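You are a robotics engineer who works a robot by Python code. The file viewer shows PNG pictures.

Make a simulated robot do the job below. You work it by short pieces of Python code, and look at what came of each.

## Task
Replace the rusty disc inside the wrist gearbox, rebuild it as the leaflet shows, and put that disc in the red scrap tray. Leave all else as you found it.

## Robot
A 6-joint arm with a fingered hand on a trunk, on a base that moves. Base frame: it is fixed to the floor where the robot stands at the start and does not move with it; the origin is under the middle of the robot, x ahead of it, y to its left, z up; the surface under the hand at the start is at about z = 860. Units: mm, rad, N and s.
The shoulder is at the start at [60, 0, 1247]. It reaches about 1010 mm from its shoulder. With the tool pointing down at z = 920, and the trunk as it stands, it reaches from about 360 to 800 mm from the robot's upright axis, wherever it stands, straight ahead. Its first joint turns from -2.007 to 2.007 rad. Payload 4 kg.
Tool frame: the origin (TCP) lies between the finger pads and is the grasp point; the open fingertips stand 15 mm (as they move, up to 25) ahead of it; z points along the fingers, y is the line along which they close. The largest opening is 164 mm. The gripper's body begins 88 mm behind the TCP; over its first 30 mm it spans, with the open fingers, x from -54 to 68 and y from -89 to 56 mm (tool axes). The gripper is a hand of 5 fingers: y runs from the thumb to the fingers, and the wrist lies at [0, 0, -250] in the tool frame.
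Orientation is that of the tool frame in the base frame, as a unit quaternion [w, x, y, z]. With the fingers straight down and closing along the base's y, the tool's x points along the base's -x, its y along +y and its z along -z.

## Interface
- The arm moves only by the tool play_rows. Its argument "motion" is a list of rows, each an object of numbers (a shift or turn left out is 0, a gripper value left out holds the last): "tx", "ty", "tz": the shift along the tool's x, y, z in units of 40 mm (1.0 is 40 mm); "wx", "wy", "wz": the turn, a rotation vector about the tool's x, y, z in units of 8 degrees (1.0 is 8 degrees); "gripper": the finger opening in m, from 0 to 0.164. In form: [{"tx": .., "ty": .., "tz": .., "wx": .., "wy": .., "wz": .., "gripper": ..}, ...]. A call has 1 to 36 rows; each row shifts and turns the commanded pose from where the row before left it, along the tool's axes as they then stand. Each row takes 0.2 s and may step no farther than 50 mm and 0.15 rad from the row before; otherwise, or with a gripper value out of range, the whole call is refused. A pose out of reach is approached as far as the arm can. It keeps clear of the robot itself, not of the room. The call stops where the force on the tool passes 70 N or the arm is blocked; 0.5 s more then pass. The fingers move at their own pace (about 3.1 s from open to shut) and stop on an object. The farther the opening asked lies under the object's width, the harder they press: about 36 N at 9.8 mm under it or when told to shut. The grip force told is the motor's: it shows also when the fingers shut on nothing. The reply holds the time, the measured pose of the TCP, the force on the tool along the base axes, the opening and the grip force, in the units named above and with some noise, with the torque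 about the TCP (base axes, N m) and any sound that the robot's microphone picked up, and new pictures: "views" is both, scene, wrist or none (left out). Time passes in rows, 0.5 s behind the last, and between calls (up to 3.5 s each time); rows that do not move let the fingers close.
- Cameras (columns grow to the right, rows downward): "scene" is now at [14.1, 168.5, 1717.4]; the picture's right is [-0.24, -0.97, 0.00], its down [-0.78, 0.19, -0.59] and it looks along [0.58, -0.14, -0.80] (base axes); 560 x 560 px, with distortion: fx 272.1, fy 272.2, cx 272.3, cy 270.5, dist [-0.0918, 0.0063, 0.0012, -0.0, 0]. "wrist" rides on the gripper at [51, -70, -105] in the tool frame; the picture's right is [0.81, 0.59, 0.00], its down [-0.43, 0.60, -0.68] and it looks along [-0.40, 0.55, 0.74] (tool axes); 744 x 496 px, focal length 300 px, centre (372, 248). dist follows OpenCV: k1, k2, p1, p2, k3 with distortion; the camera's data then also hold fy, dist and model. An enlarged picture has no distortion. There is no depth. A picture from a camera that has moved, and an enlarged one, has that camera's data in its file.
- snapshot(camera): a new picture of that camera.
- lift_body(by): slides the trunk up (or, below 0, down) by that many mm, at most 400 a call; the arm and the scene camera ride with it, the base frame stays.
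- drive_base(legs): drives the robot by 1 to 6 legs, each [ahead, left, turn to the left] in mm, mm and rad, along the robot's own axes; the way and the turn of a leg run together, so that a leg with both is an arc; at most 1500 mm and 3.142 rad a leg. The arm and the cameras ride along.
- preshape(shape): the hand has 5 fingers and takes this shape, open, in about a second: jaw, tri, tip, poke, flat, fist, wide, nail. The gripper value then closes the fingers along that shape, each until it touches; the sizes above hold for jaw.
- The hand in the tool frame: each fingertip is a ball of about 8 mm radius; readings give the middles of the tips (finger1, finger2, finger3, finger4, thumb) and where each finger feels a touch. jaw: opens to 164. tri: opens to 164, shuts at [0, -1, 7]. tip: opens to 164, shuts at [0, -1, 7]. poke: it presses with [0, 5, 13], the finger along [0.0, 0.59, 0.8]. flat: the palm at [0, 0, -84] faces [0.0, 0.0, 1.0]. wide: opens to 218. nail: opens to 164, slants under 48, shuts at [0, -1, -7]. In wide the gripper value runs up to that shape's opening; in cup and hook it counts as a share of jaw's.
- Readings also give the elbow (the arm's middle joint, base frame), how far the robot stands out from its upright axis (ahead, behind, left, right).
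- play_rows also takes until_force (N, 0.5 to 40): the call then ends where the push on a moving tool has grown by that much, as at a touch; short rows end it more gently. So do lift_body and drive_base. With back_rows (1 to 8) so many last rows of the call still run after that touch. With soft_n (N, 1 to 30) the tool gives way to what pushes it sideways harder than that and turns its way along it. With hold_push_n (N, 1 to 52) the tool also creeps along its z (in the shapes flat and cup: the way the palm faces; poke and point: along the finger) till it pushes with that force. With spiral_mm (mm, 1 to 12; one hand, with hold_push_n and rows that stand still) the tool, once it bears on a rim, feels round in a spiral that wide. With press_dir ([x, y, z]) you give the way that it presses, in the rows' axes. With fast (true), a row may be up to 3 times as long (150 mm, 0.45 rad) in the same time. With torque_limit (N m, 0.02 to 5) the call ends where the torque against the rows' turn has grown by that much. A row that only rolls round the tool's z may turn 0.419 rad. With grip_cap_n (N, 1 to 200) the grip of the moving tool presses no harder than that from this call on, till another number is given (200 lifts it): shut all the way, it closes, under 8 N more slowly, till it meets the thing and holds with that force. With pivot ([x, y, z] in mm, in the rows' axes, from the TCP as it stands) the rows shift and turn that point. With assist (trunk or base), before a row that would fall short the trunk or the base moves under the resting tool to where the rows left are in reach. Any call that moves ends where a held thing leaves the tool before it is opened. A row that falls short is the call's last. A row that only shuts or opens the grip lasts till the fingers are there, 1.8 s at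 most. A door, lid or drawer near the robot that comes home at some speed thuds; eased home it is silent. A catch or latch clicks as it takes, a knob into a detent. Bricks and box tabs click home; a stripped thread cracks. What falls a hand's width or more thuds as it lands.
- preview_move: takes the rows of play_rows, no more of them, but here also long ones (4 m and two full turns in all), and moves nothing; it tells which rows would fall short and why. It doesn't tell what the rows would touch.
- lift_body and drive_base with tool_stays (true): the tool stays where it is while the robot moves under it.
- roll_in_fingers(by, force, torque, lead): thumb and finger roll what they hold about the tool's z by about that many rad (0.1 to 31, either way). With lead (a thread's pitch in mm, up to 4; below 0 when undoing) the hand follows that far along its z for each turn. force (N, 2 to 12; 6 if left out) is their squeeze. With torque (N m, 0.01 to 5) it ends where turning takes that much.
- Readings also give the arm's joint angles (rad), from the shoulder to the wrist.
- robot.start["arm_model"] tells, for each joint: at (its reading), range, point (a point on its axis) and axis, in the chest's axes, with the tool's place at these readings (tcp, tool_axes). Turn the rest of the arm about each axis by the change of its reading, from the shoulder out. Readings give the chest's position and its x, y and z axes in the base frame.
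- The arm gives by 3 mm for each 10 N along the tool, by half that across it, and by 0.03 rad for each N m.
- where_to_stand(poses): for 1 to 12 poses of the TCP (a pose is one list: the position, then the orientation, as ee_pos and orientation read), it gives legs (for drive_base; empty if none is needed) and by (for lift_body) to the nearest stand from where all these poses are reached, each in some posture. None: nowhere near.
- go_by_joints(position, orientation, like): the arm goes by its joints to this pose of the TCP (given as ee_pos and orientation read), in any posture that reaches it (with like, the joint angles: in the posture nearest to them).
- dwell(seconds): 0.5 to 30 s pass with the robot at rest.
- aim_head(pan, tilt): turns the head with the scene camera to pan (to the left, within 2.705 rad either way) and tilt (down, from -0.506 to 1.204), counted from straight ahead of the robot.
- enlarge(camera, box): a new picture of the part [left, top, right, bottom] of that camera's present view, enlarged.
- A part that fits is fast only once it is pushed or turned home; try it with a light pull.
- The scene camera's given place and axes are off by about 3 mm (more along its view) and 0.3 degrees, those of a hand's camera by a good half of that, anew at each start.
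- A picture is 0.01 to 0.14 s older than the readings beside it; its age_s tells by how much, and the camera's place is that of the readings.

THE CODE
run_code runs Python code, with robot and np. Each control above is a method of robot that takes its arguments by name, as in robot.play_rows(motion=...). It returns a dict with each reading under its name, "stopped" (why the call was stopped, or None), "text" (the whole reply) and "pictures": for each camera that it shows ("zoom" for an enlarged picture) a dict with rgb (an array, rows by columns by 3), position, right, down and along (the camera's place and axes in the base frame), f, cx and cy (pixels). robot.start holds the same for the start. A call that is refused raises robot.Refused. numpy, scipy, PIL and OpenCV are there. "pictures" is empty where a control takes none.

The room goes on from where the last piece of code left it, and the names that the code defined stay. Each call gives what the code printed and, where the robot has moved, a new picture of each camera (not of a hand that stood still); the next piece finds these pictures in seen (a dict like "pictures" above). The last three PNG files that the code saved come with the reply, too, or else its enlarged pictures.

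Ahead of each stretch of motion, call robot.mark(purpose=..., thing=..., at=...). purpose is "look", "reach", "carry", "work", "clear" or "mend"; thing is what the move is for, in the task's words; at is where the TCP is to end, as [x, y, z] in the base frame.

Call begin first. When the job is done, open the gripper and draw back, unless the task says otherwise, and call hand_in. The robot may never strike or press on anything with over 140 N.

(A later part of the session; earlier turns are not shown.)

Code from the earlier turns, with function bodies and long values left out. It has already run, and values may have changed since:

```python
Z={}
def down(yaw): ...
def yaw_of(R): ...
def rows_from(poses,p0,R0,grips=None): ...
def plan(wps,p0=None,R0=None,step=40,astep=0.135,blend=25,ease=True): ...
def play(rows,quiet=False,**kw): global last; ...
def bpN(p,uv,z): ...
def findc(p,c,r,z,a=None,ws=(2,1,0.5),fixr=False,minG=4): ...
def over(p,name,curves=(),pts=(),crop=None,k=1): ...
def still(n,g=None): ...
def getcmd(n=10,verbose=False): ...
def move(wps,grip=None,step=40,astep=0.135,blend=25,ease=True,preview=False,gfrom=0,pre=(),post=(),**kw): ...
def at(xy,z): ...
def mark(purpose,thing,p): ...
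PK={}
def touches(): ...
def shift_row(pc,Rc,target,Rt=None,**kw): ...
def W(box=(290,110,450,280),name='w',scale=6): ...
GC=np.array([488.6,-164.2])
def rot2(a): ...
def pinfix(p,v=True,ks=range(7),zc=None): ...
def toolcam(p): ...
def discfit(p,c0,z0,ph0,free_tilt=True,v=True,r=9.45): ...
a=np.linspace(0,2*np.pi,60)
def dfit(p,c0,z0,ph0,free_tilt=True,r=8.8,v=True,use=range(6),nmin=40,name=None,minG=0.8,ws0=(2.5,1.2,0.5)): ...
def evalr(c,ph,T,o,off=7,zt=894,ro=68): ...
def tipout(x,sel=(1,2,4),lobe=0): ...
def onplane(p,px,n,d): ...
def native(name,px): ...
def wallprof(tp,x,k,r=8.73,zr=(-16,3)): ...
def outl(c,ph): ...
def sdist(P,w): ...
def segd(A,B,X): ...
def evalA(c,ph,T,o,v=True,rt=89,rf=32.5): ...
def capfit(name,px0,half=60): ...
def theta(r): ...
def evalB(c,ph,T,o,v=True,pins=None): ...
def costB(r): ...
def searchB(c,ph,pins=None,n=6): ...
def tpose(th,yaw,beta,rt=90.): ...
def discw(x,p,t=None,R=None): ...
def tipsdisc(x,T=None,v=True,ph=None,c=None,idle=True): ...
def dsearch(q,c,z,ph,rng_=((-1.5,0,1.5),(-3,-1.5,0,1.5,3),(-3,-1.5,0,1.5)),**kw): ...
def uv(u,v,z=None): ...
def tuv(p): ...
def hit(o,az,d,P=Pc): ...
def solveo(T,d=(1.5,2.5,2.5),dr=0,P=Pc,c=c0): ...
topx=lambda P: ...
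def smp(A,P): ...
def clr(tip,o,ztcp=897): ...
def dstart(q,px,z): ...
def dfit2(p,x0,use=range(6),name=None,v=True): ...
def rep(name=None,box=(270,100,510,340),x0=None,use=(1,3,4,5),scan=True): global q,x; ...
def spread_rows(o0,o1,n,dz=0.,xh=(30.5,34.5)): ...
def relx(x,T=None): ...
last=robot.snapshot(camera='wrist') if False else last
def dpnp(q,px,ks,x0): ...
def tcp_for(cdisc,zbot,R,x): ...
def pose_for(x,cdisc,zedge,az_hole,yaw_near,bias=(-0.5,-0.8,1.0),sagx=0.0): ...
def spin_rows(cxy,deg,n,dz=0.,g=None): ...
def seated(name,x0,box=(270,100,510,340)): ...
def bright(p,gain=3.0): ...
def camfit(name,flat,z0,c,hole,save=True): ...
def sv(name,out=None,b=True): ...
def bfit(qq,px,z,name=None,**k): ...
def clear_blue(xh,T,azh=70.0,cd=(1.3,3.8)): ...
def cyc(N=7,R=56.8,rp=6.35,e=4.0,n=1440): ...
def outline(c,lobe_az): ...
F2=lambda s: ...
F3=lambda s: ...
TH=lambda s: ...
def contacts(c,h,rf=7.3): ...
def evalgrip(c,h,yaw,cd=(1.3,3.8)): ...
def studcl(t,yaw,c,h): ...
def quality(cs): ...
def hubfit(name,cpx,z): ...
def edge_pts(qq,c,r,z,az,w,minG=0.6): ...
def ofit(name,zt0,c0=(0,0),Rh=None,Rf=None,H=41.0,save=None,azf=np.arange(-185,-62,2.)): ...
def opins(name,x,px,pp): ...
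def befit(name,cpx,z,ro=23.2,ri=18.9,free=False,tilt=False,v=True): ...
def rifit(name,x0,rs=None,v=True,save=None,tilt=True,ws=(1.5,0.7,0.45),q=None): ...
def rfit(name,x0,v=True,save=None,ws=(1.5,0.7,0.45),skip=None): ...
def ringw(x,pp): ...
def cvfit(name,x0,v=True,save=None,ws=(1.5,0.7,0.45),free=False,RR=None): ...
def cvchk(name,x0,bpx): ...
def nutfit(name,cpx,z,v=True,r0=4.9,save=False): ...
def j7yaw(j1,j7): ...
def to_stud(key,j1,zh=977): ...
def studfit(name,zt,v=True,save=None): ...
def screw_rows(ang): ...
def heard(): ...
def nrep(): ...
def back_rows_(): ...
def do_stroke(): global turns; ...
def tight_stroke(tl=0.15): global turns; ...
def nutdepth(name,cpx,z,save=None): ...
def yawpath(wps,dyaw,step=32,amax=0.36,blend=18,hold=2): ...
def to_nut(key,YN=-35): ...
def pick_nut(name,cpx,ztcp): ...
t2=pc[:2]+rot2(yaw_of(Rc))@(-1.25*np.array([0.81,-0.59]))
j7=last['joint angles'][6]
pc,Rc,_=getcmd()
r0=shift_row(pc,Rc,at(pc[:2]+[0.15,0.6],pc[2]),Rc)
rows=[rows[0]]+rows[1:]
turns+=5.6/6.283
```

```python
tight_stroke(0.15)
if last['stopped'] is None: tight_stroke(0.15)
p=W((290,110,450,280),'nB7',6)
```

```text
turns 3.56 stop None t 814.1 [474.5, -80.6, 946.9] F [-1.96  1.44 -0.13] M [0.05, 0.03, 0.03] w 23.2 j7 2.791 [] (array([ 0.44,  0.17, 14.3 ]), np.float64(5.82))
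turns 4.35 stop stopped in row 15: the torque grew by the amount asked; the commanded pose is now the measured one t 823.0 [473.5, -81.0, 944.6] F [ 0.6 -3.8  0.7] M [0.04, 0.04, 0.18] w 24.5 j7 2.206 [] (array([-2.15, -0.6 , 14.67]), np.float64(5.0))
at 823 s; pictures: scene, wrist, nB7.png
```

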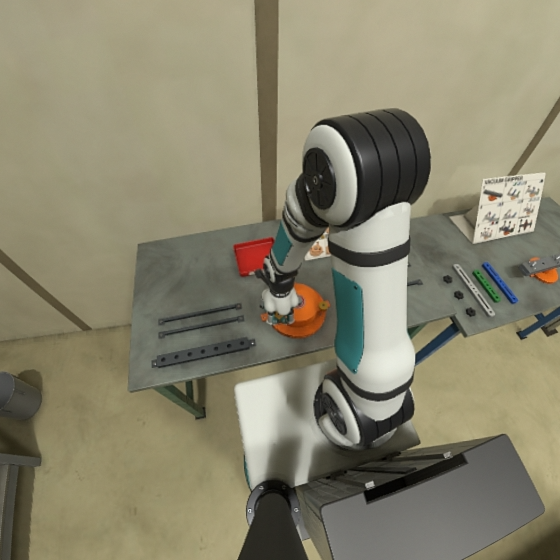

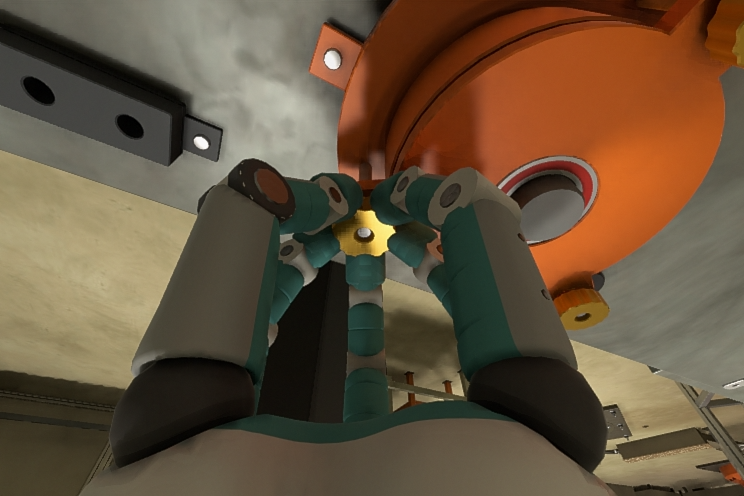

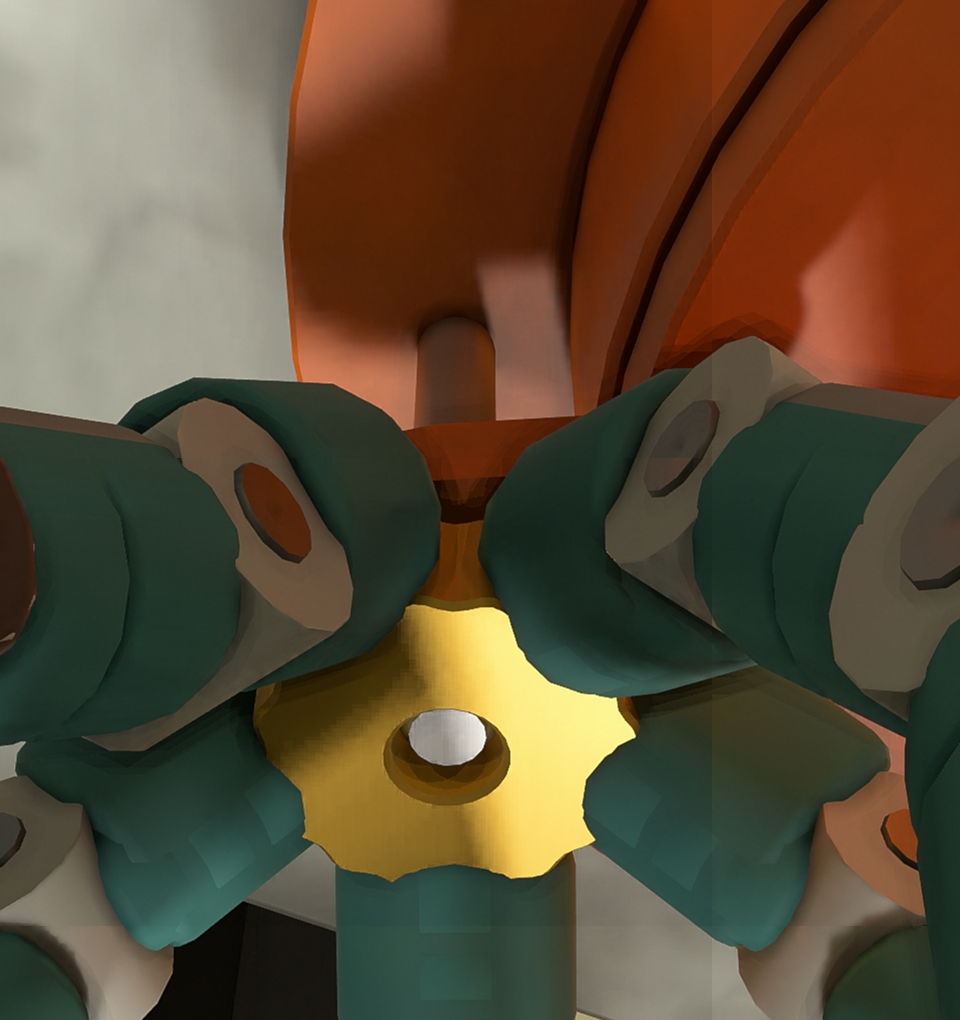

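```python
nutdepth('nB7',(447,757),902.3)
z1=robot.enlarge(camera='scene',box=[295,165,410,262])
from PIL import Image
Image.fromarray(z1['pictures']['zoom']['rgb']).save('leaf.png')
z2=robot.enlarge(camera='scene',box=[290,270,380,350])
Image.fromarray(z2['pictures']['zoom']['rgb']).save('capz.png')
```

```text
nB7 hole [ 0.55 -1.41] (69, 69, 0.047) stud top 2.60 below the nut top
at 823 s; pictures: nB7o.png, leaf.png, capz.png
```

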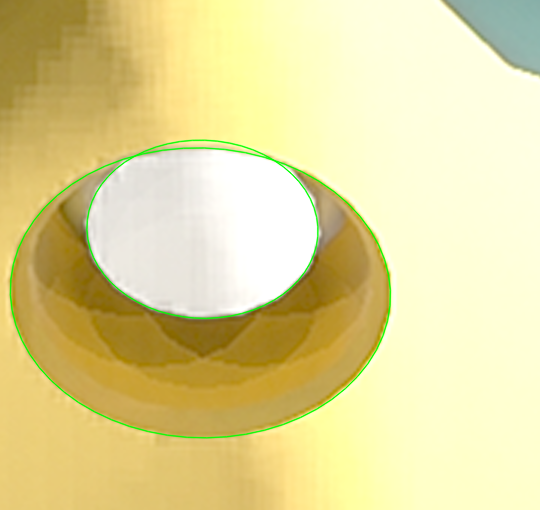

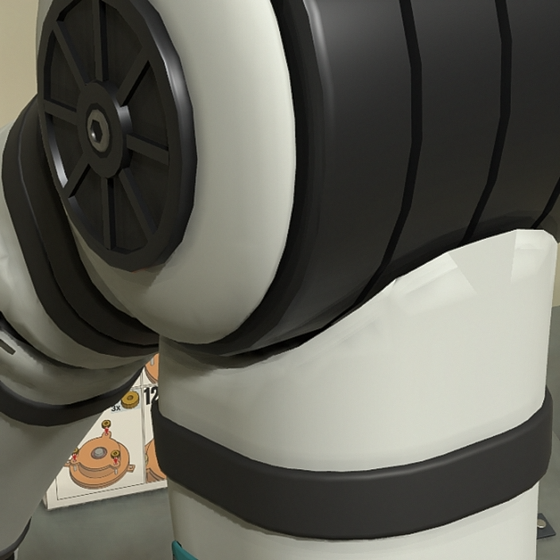

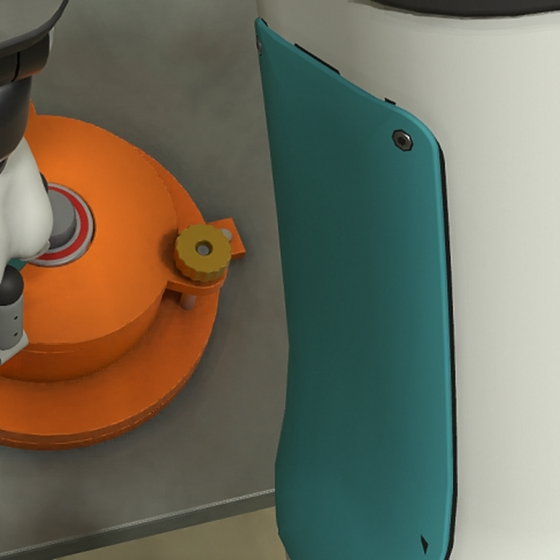

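```python
pn=PK['cap'][0];pc,Rc,_=getcmd();j7=last['joint angles'][6];j1=last['joint angles'][0]
mark('clear','thumb nut',at(pc,980));play([{'gripper':0.043}],quiet=True)
mark('reach','black cap',at(pn,877))
ycur=j7yaw(j1,j7);ycur+=((yaw_of(Rc)-ycur+180)%360-180);print(ycur)
rows,_=yawpath([at(pc,988),at(pn,985),at(pn,900)],-107-ycur,blend=15,hold=3)
for r_ in rows[3:]: r_['gripper']=0.058
print(len(rows));play(rows+still(1),fast=True)
p=W((280,100,460,280),'cp0',5)
```

```text
-225.717295225202
12
{'stopped': None, 'time_s': 828.7, 'ee_pos': [372.4, -293.4, 897.4], 'force': [1.5, 0.3, 0.2], 'moment': [-0.02, 0.0, 0.01], 'grip_width': 57.7, 'finger_force': 0.1, 'joint angles': [0.531, 0.531, 0.0, 2.358, -0.005, 0.255, -0.559]} yaw -107.2 zaxis [  -0.3    0.  -100. ]
   > joints allow a turn about the tool's z of: [3.491, -2.443]
   > stops so far: 2, the hardest at 105 N
at 829 s; pictures: scene, wrist, cp0.png
```

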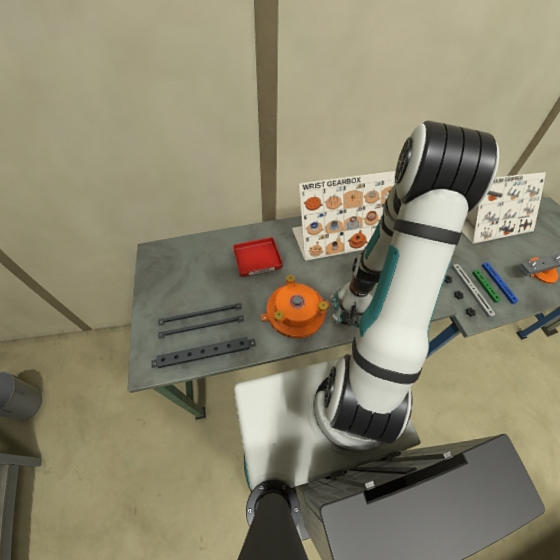

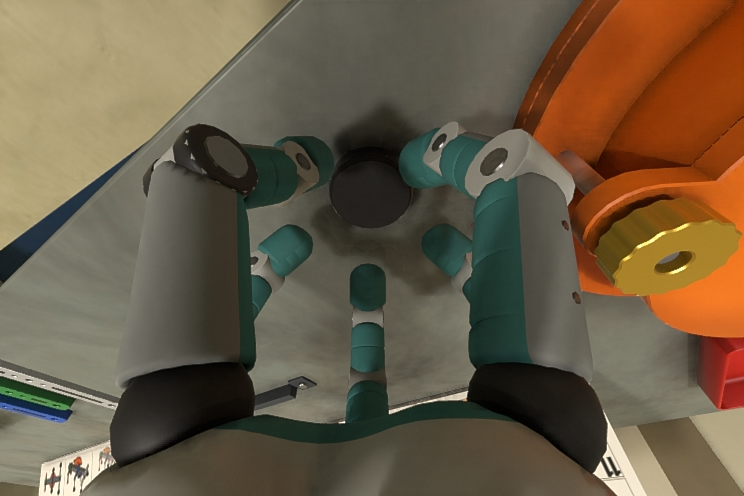

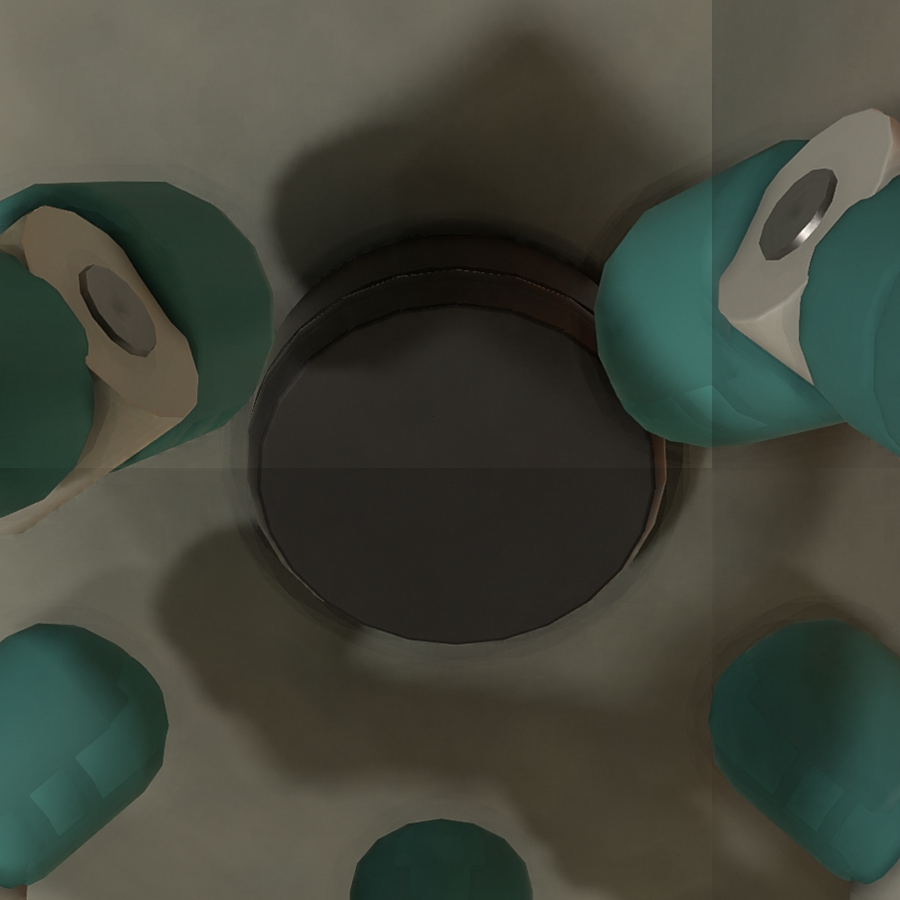

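```python
pc,Rc,_=getcmd(verbose=True)
qq=bright(toolcam(Z['cp0']))
for ztop in (872.5,874,876):
    z=900+ztop-899
    c=bpN(qq,np.array([456,465.]),z)
    xx,uvv,qo=findc(qq,c,20.3,z,a=np.arange(0,360,4.),ws=(1.2,0.6,0.3),minG=0.15)
    print(ztop,xx,qo)
    if ztop==874: keep=(xx,uvv,z)
xx,uvv,z=keep
over(qq,'cp0o',pts=[uvv],curves=[np.c_[xx[:2]+r_*np.c_[np.cos(a),np.sin(a)],0*a+z-d_] for r_,d_ in ((xx[2]+0.8,6),(xx[2]+0.8,14))],crop=(200,180,720,700),k=2)
```

```text
cmd [ 371.9  -293.48  899.7 ] yaw -106.98 z [  -0.18    0.16 -100.  ] rms 0.26 10
872.5 [-4.58 -3.55 21.26] (66, 67, 0.131)
874 [-5.13 -4.34 21.  ] (68, 68, 0.133)
876 [-5.78 -4.82 21.11] (71, 71, 0.14)
at 829 s; pictures: scene, wrist, cp0o.png
```

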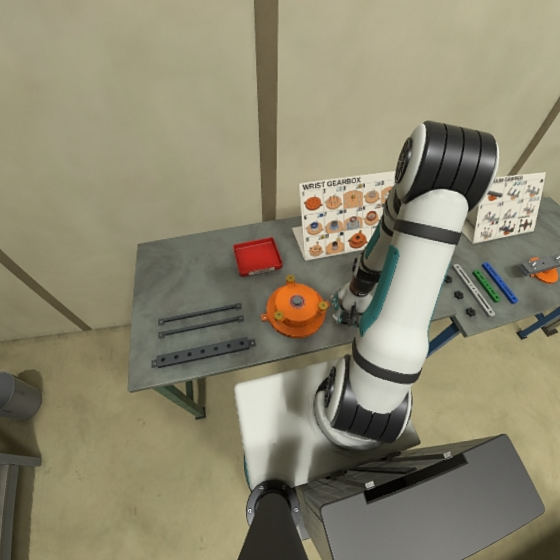

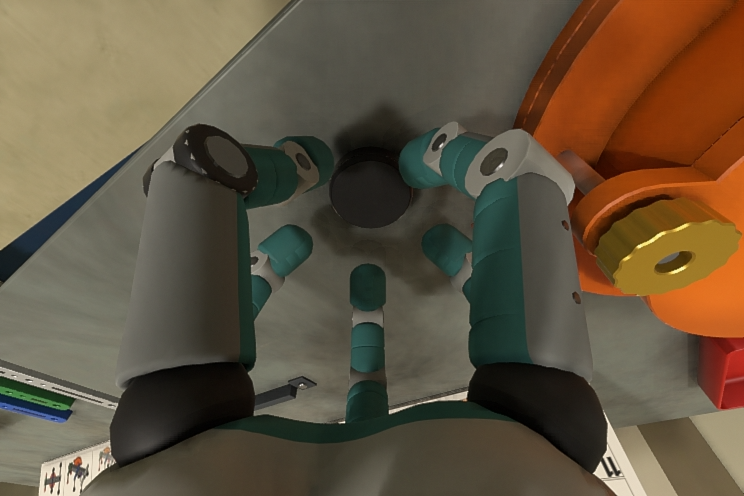

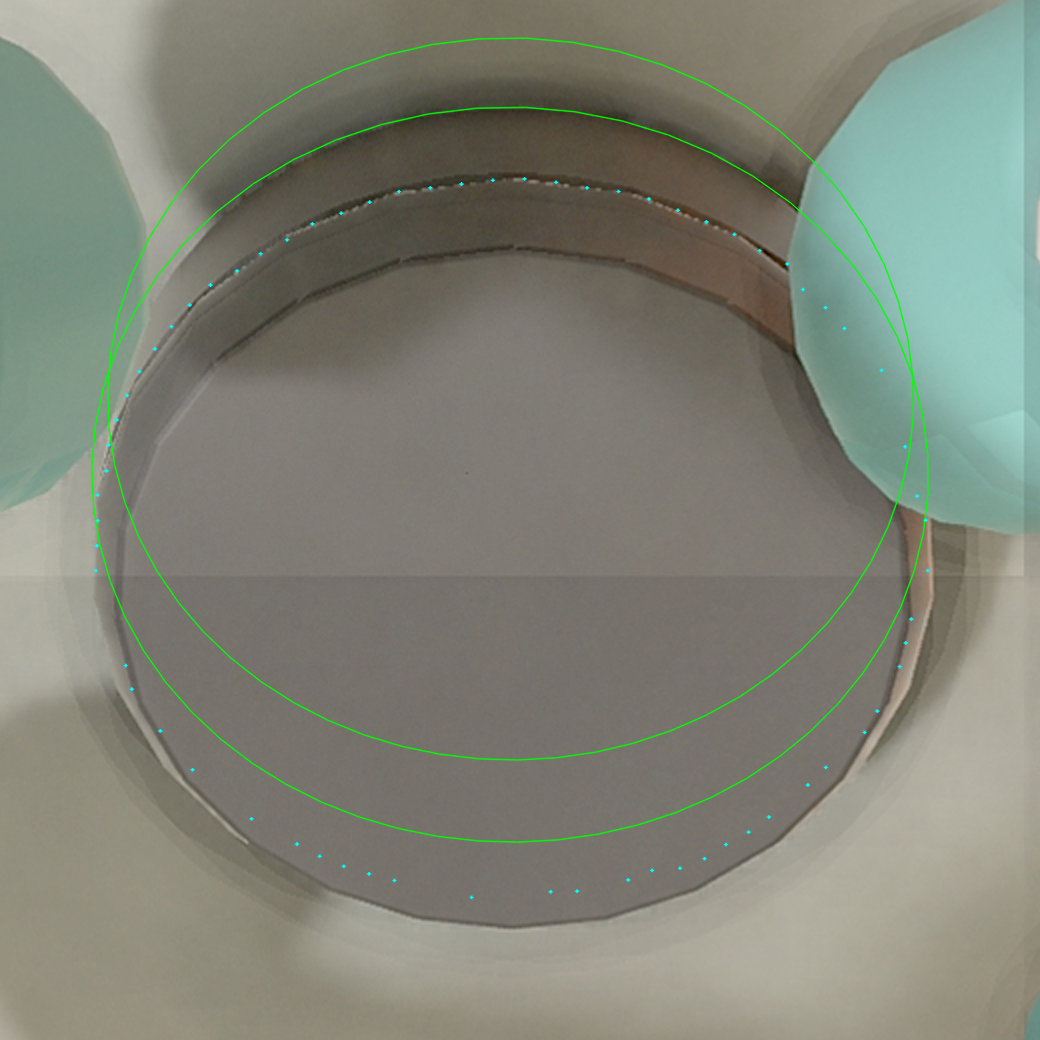

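```python
ZT=898.5
for ztop in (871.5,873,874.5):
    z=900+ztop-ZT
    P=np.array([bpN(qq,np.array(px_,float),z)[:2] for px_ in [(457,304),(457,643),(259,480),(654,480)]])
    c=(P[0]+P[1])/2;xx,uvv,qo=findc(qq,np.r_[c,z],np.linalg.norm(P[0]-P[1])/2,z,a=np.arange(0,360,4.),ws=(0.5,0.3),minG=0.15)
    out=[]
    for px_,zz in (((457,269),ztop-4),((457,233),860)):
        out.append(np.linalg.norm(bpN(qq,np.array(px_,float),900+zz-ZT)[:2]-xx[:2]).round(2))
    print(ztop,xx,qo,'mid,bottom r',out)
```

```text
871.5 [-2.72 -0.77 20.6 ] (80, 80, 0.111) mid,bottom r [np.float64(22.52), np.float64(22.8)]
873 [-3.3  -1.56 20.37] (81, 81, 0.113) mid,bottom r [np.float64(22.25), np.float64(21.82)]
874.5 [-3.88 -2.34 20.13] (81, 81, 0.112) mid,bottom r [np.float64(21.97), np.float64(20.84)]
at 829 s; pictures: none, as the robot has not moved
```

```python
pc,Rc,_=getcmd();d=rot2(yaw_of(Rc))@(np.array([-3.3,-1.6])-[0,0.4])*0.9;print(d)
move([(at(pc[:2]+d,892),Rc),(at(pc[:2]+d,876.6),Rc)],step=8,blend=3,until_force=3)
play([{'gripper':0.0}]+still(1),grip_cap_n=10,quiet=True);nrep();print(touches())
p=W((280,110,460,290),'cp1',5)
```

```text
[-0.86  3.36]
{'stopped': None, 'time_s': 830.1, 'ee_pos': [369.8, -289.4, 877.3], 'force': [-0.5, -0.8, 0.5], 'moment': [0.01, 0.01, 0.0], 'grip_width': 57.7, 'finger_force': 0.1, 'joint angles': [0.529, 0.6, 0.0, 2.347, -0.007, 0.197, -0.562]} yaw -106.7 zaxis [  -0.4    0.2 -100. ]
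   > joints allow a turn about the tool's z of: [3.491, -2.443]
   > stops so far: 2, the hardest at 105 N
stop None t 831.6 [369.9, -289.2, 877.6] F [ 0.08 -0.16  0.44] M [0.02, 0.0, 0.03] w 38.7 j7 -0.56 [] (array([-0.52,  0.73, 21.61]), np.float64(6.8))
[[19.9, -6.0, 7.8], [12.4, 18.4, 6.6], [-13.6, 17.5, 7.1], [-21.2, -6.4, 6.4], [0.0, -20.8, 6.1]]
at 832 s; pictures: scene, wrist, cp1.png
```

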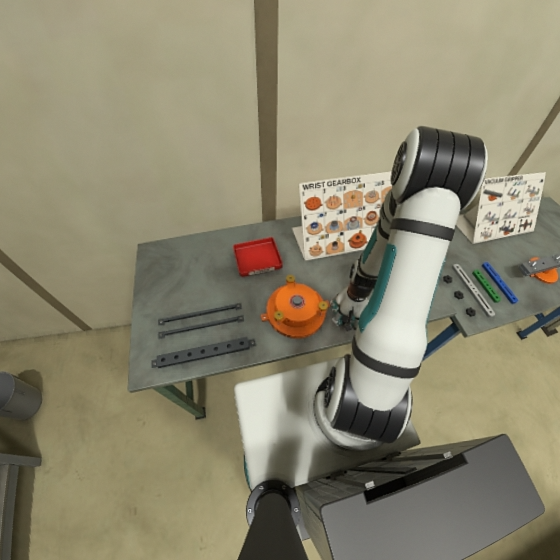

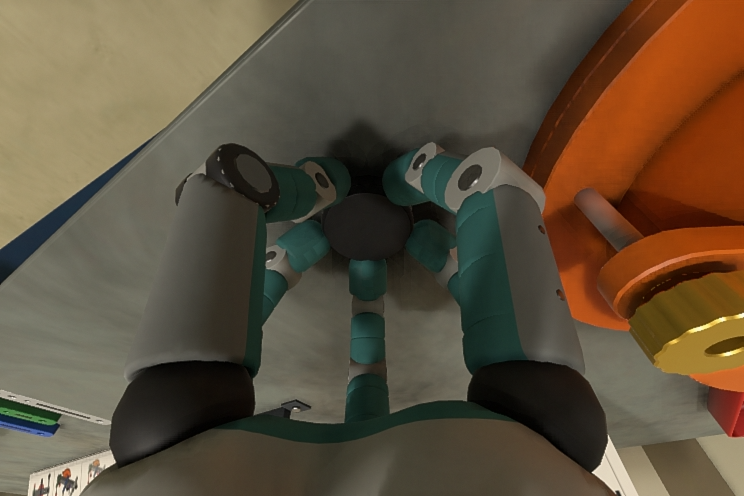

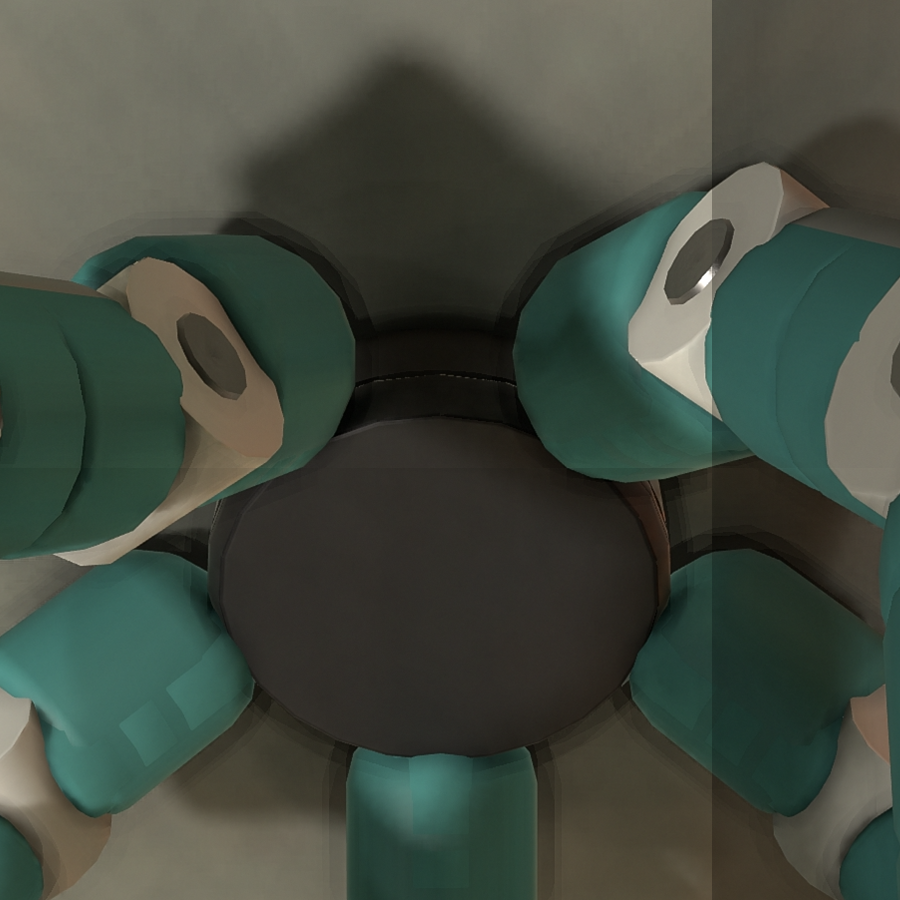

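```python
pc,Rc,_=getcmd();HUB=np.array(GC)+[0.4,0.8]
mark('carry','black cap',at(HUB,946))
ps1,p0,R0=plan([(at(pc,892),Rc)],pc,Rc,step=8,ease=False)
ps2,_,_=plan([(at(pc,992),Rc),(at(HUB,995),Rc),(at(HUB,985),Rc)],ps1[-1][0],ps1[-1][1],step=26,astep=0.145,blend=12)
play(rows_from(ps1+ps2,p0,R0)+still(1));print(touches())
p=W((270,70,470,290),'cp2',5)
```

```text
{'stopped': None, 'time_s': 835.7, 'ee_pos': [488.9, -162.7, 986.1], 'force': [-0.1, -0.4, -0.6], 'moment': [-0.01, -0.01, -0.02], 'grip_width': 39.1, 'finger_force': 10.6, 'joint angles': [0.051, 0.302, 0.0, 2.339, 0.009, 0.504, -0.098]} yaw -106.7 zaxis [  -0.2    0.6 -100. ]
   > touch: [[19.0, -5.9, 7.5], [14.1, 17.3, 6.4], [-12.8, 17.6, 7.6], [-21.5, -8.2, 6.3], [-0.5, -21.4, 7.1]]
   > joints allow a turn about the tool's z of: [2.967, -2.793]
   > stops so far: 2, the hardest at 105 N
[[19.0, -5.9, 7.5], [14.1, 17.3, 6.4], [-12.8, 17.6, 7.6], [-21.5, -8.2, 6.3], [-0.5, -21.4, 7.1]]
at 836 s; pictures: scene, wrist, cp2.png
```

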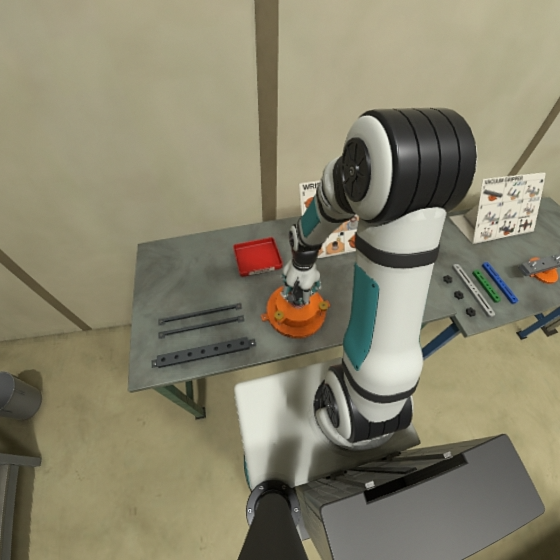

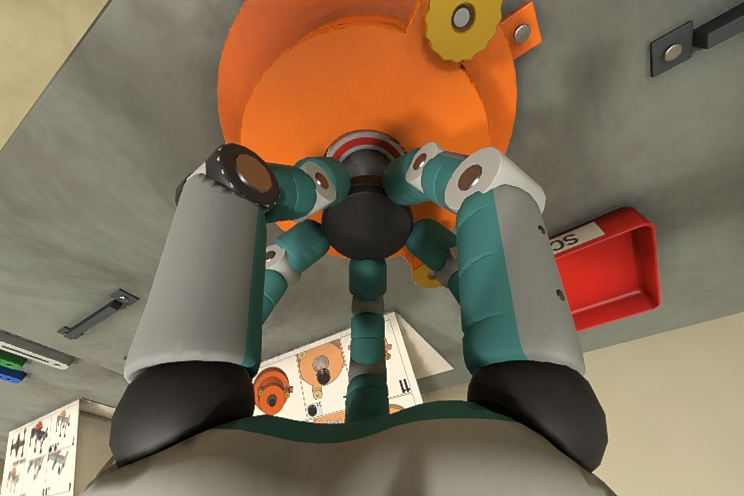

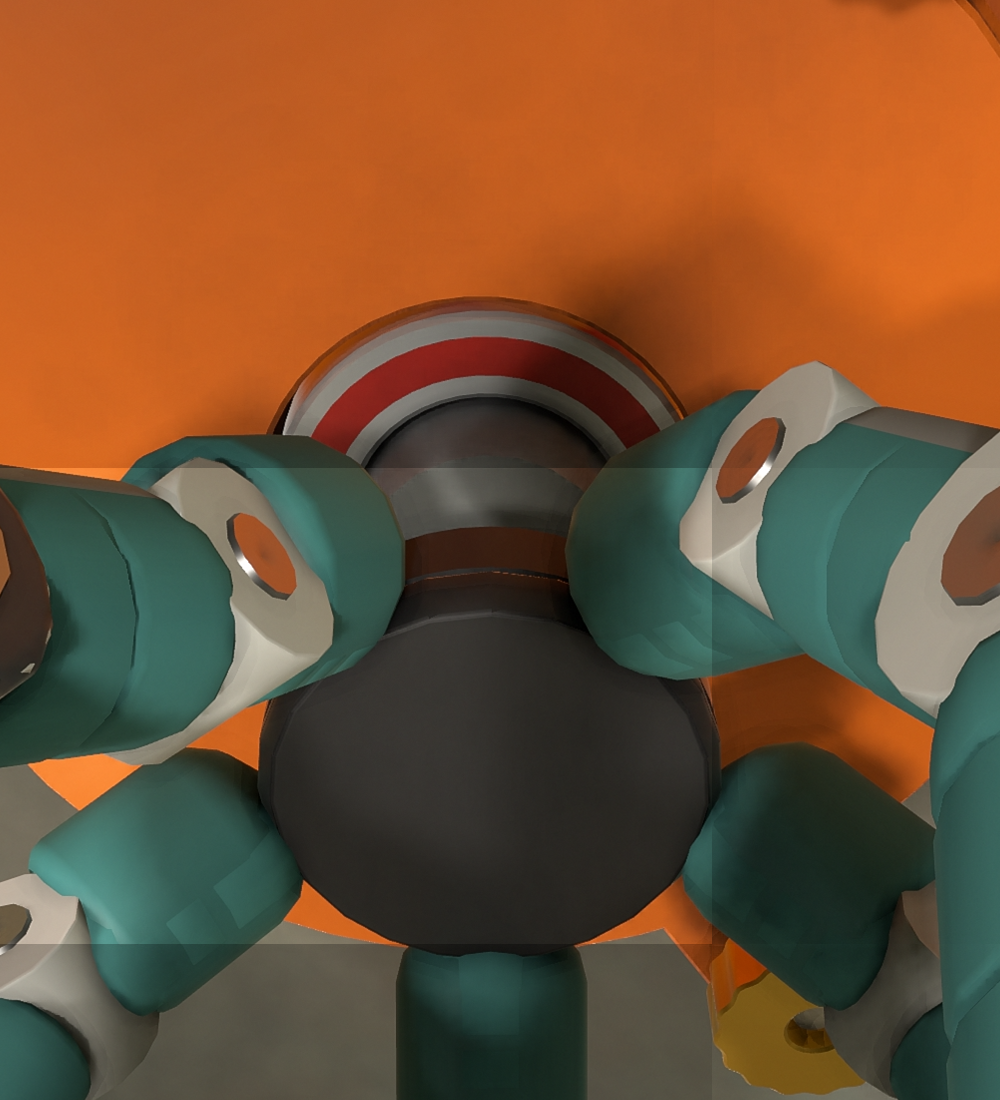

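```python
pc,Rc,_=getcmd(verbose=True)
qq=bright(toolcam(Z['cp2']));LAT=np.array([0.81,-0.59]);ALO=np.array([0.59,0.81])
for dz in (3.5,4.6,5.7):
    z=900-dz
    P=np.array([bpN(qq,np.array(px_,float),z)[:2] for px_ in [(491,613),(491,953)]])
    xx,uvv,qo=findc(qq,np.r_[P.mean(0),z],np.linalg.norm(P[0]-P[1])/2,z,a=np.arange(0,360,4.),ws=(0.5,0.3),minG=0.15)
    print('cap',dz,xx,qo,'lat %.2f along %.2f'%(xx[:2]@LAT,xx[:2]@ALO))
ZT=985.6
z=900+941.3-ZT;c=bpN(qq,np.array([486,459.]),z)[:2]+16.5*ALO
x1,u1,qo=findc(qq,np.r_[c,z],16.5,z,a=np.arange(-155,-95,2.),ws=(0.6,0.35),minG=0.15,fixr=True);print('hub',x1,qo,'lat %.2f along %.2f'%(x1[:2]@LAT,x1[:2]@ALO))
US=[u1]
for zz in (928.5,):
  z=900+zz-ZT
  for py in (376,337,296):
    zq=z if py>300 else 900+930.5-ZT
    r_=np.linalg.norm(bpN(qq,np.array([486.,py]),zq)[:2]-x1[:2])
    x2,u2,qo=findc(qq,np.r_[x1[:2],zq],r_,zq,a=np.arange(-185,-65,2.),ws=(0.8,0.4,0.3),minG=0.4);US.append(u2);print(py,x2,qo,'lat %.2f along %.2f'%(x2[:2]@LAT,x2[:2]@ALO))
over(qq,'cp2o',pts=US+[uvv],crop=(230,270,750,980),k=1)
# tool tilt
t,R=Z['cp2']['true'];print((R@down(0).T).T@[0,0,1])
```

```text
cmd [ 488.95 -163.64  985.07] yaw -106.82 z [  -0.18    0.35 -100.  ] rms 0.25 10
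cap 3.5 [-0.08  0.49 20.49] (60, 60, 0.16) lat -0.36 along 0.35
cap 4.6 [ 0.46  1.22 20.69] (61, 61, 0.159) lat -0.34 along 1.26
cap 5.7 [ 1.01  1.94 20.9 ] (62, 62, 0.161) lat -0.32 along 2.17
hub [ 1.53  1.55 16.5 ] (24, 24, 0.135) lat 0.32 along 2.16
376 [ 1.33  0.92 19.25] (60, 60, 0.029) lat 0.53 along 1.53
337 [ 1.34  0.96 23.66] (60, 60, 0.022) lat 0.52 along 1.57
296 [ 0.83 -0.76 27.17] (60, 60, 0.019) lat 1.12 along -0.13
[-0. -0.  1.]
at 836 s; pictures: scene, wrist, cp2o.png
```

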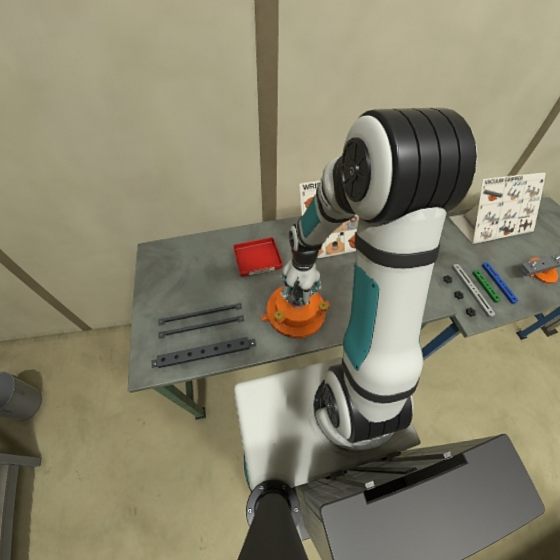

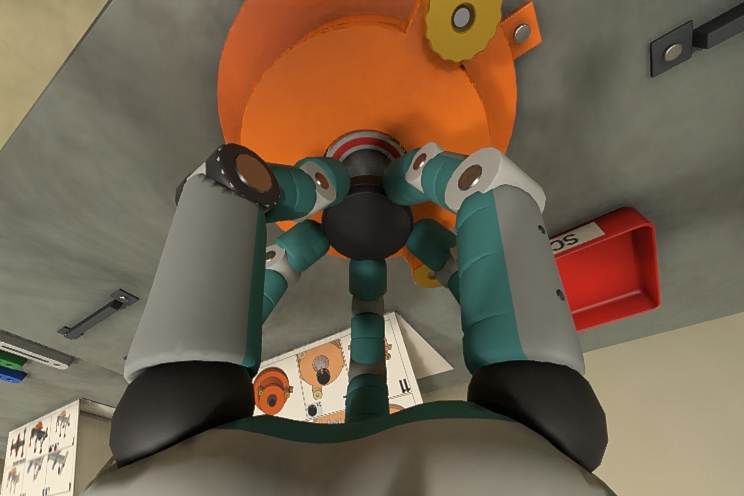

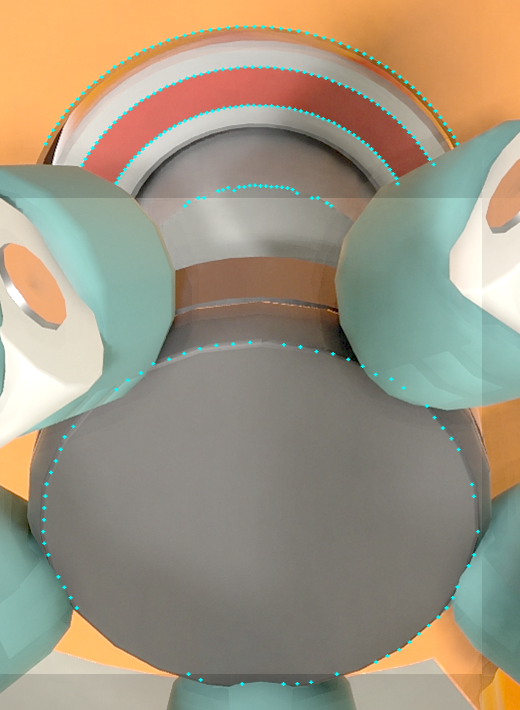

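```python
t2=pc[:2]+rot2(yaw_of(Rc))@(0.7*LAT+0.6*ALO)
move([(at(t2,964),Rc)],step=12,blend=0,quiet=True) if False else None
ps1,p0,R0=plan([(at(t2,964),Rc)],pc,Rc,step=5,ease=False)
ps2,_,_=plan([(at(t2,945.5),Rc)],ps1[-1][0],ps1[-1][1],step=2.6,ease=False)
play(rows_from(ps1+ps2,p0,R0)+still(2),until_force=4);nrep()
p=W((270,90,470,290),'cp3',5)
getcmd(verbose=True);
```

```text
{'stopped': "stopped in row 14: the force on the tool changed by as much as was asked; the commanded pose now lies on the row's line, as far along as the tool got", 'time_s': 839.0, 'ee_pos': [489.2, -164.3, 949.2], 'force': [1.8, 1.1, 0.1], 'moment': [0.01, -0.02, -0.04], 'grip_width': 39.5, 'finger_force': 9.6, 'joint angles': [0.054, 0.405, 0.0, 2.328, 0.012, 0.41, -0.103]} yaw -106.7 zaxis [  -0.2    0.6 -100. ]
   > touch: [[19.4, -6.3, 6.9], [14.4, 17.8, 5.8], [-12.0, 18.5, 6.5], [-22.0, -7.7, 5.4], [-0.5, -21.2, 7.4]]
   > joints allow a turn about the tool's z of: [3.142, -2.793]
   > stops so far: 2, the hardest at 105 N
   > stopped in row 14: the force on the tool changed by as much as was asked; the commanded pose now lies on the row's line, as far along as the tool got
stop stopped in row 14: the force on the tool changed by as much as was asked; the commanded pose now lies on the row's line, as far along as the tool got t 839.0 [489.2, -164.3, 949.2] F [1.8 1.1 0.1] M [0.01, -0.02, -0.04] w 39.5 j7 -0.103 [] (array([-1.19,  0.83, 22.11]), np.float64(6.4))
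cmd [ 488.64 -164.63  948.4 ] yaw -106.77 z [   0.04    0.58 -100.  ] rms 0.26 10
at 839 s; pictures: scene, wrist, cp3.png
```

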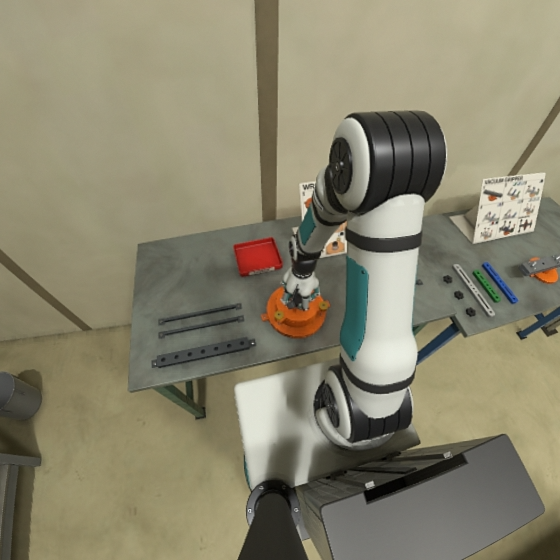

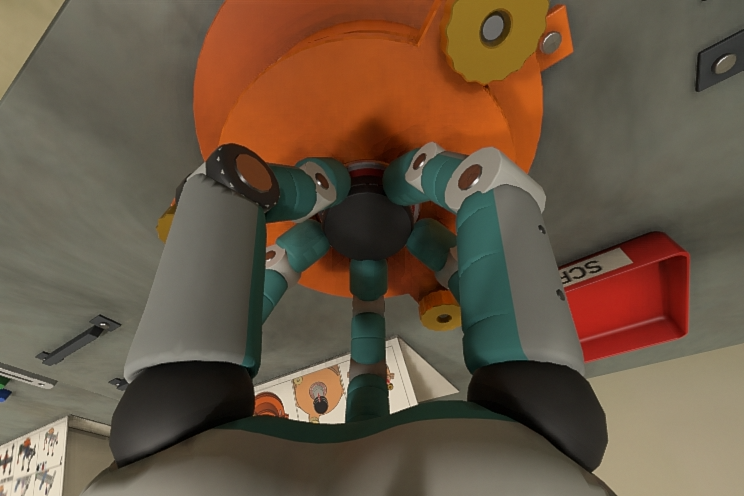

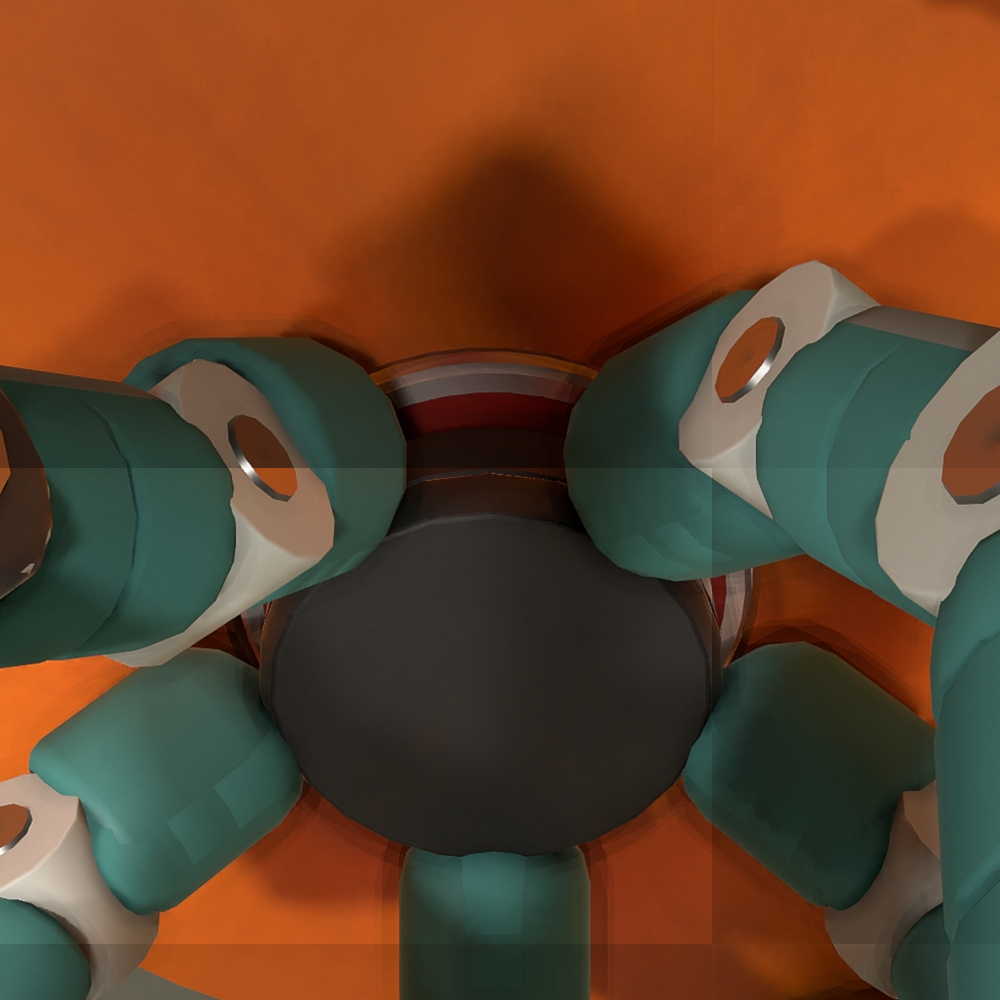

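```python
pc,Rc,_=getcmd()
mark('work','black cap',at(pc,944))
ps,p0,R0=plan([(at(pc[:2]+[0.3,0.2],pc[2]-7.5),Rc)],pc,Rc,step=1.25,ease=False)
play(rows_from(ps,p0,R0)+still(2),until_force=16);nrep();print(touches())
p=W((270,90,470,290),'cp4',5)
getcmd(verbose=True);
```

```text
{'stopped': None, 'time_s': 840.9, 'ee_pos': [488.3, -163.9, 946.0], 'force': [0.7, 2.4, 14.4], 'moment': [0.11, -0.02, -0.02], 'grip_width': 39.8, 'finger_force': 9.9, 'joint angles': [0.054, 0.415, 0.0, 2.327, 0.016, 0.401, -0.108]} yaw -106.8 zaxis [   0.2    0.4 -100. ]
   > mean force: [0.38, 2.12, 15.05]
   > touch: [[21.1, -6.4, 7.4], [12.7, 17.8, 6.5], [-12.8, 18.4, 6.8], [-19.9, -7.6, 6.2], [0.3, -20.2, 7.1]]
   > joints allow a turn about the tool's z of: [3.142, -2.793]
   > heard: snap
   > stops so far: 2, the hardest at 105 N
stop None t 840.9 [488.3, -163.9, 946.0] F [ 0.38  2.12 15.05] M [0.11, -0.02, -0.02] w 39.8 j7 -0.108 ['heard: snap'] (array([ 0.06,  0.9 , 21.56]), np.float64(6.8))
[[21.1, -6.4, 7.4], [12.7, 17.8, 6.5], [-12.8, 18.4, 6.8], [-19.9, -7.6, 6.2], [0.3, -20.2, 7.1]]
cmd [ 488.65 -164.53  940.77] yaw -106.74 z [   0.12    0.65 -100.  ] rms 0.26 10
at 841 s; pictures: scene, wrist, cp4.png
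```

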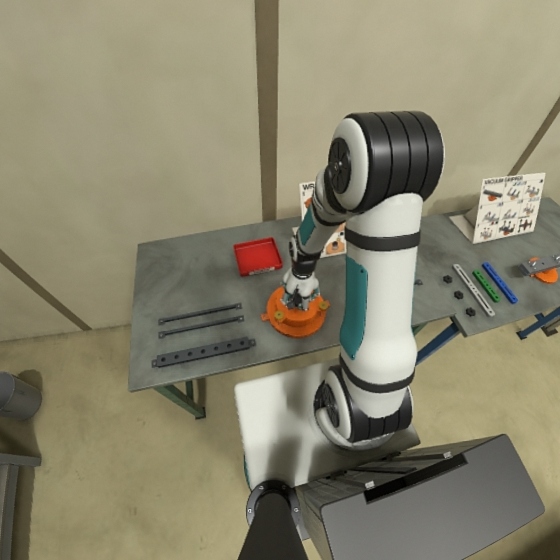

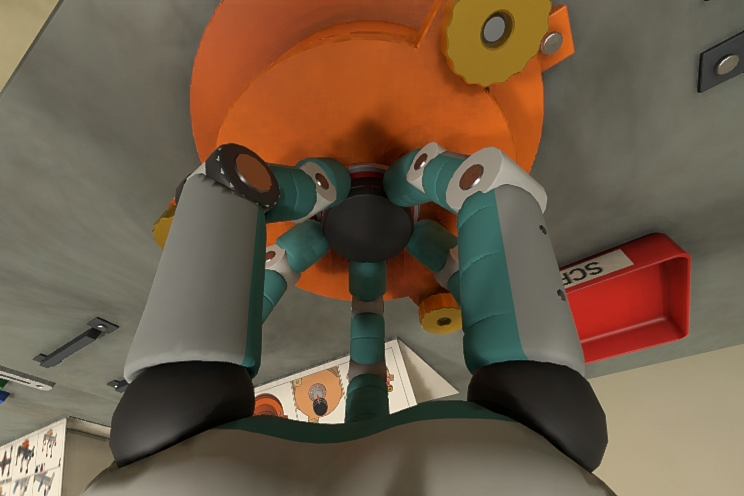

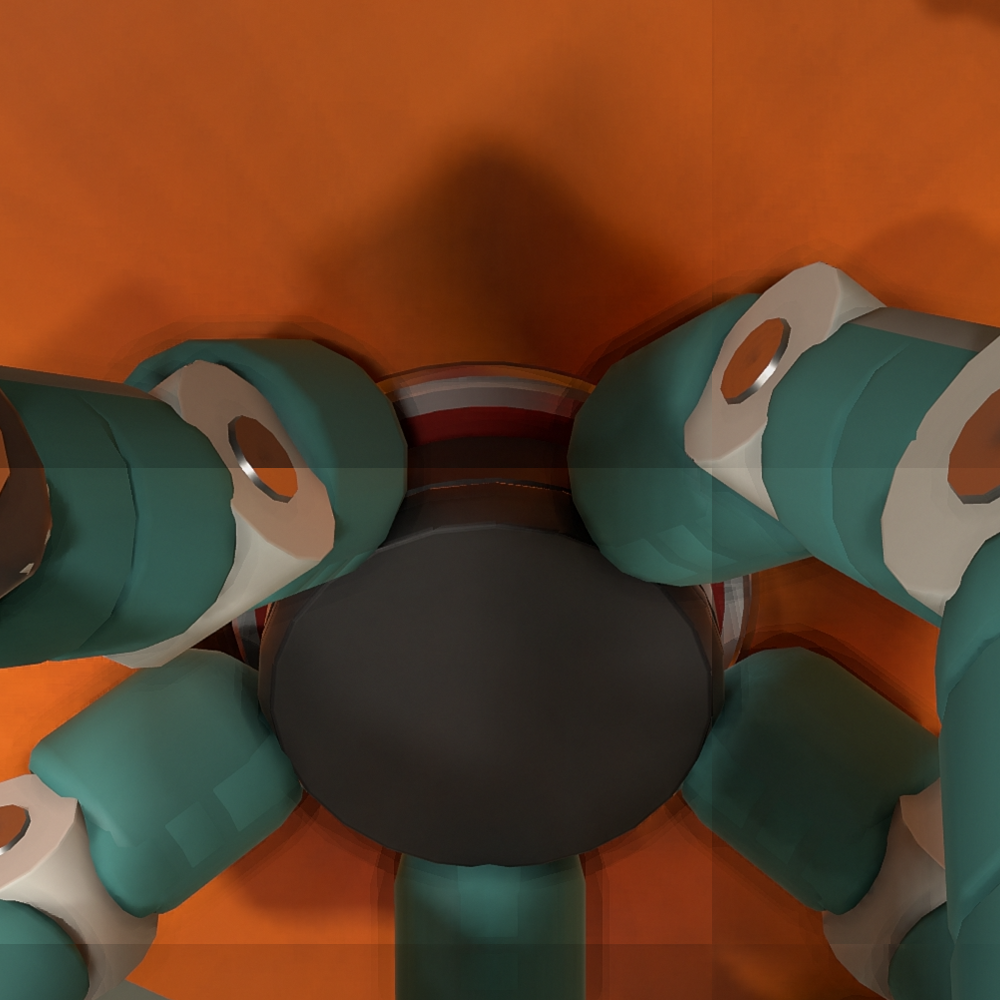

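```python
pc,Rc,_=getcmd()
ps,p0,R0=plan([(at(pc[:2]+[0.1,0.3],948.4),Rc)],pc,Rc,step=2.6,ease=False)
play(rows_from(ps,p0,R0)+still(3));nrep();print(touches())
p=W((270,90,470,290),'cp5',5)
```

```text
{'stopped': None, 'time_s': 842.4, 'ee_pos': [488.8, -164.1, 947.2], 'force': [2.2, 0.5, -2.7], 'moment': [-0.01, 0.02, 0.02], 'grip_width': 39.4, 'finger_force': 9.9, 'joint angles': [0.056, 0.408, 0.0, 2.33, 0.012, 0.405, -0.105]} yaw -106.8 zaxis [  -0.2    0.3 -100. ]
   > mean force: [1.16, 1.25, -2.93]
   > touch: [[19.8, -5.7, 7.5], [14.0, 17.6, 6.9], [-12.3, 18.0, 6.8], [-21.3, -7.9, 5.9], [-0.7, -21.3, 6.8]]
   > joints allow a turn about the tool's z of: [3.142, -2.793]
   > stops so far: 2, the hardest at 105 N
stop None t 842.4 [488.8, -164.1, 947.2] F [ 1.16  1.25 -2.93] M [-0.01, 0.02, 0.02] w 39.4 j7 -0.105 [] (array([-0.77,  0.41, 21.77]), np.float64(6.779999999999999))
[[19.8, -5.7, 7.5], [14.0, 17.6, 6.9], [-12.3, 18.0, 6.8], [-21.3, -7.9, 5.9], [-0.7, -21.3, 6.8]]
at 842 s; pictures: scene, wrist, cp5.png
```

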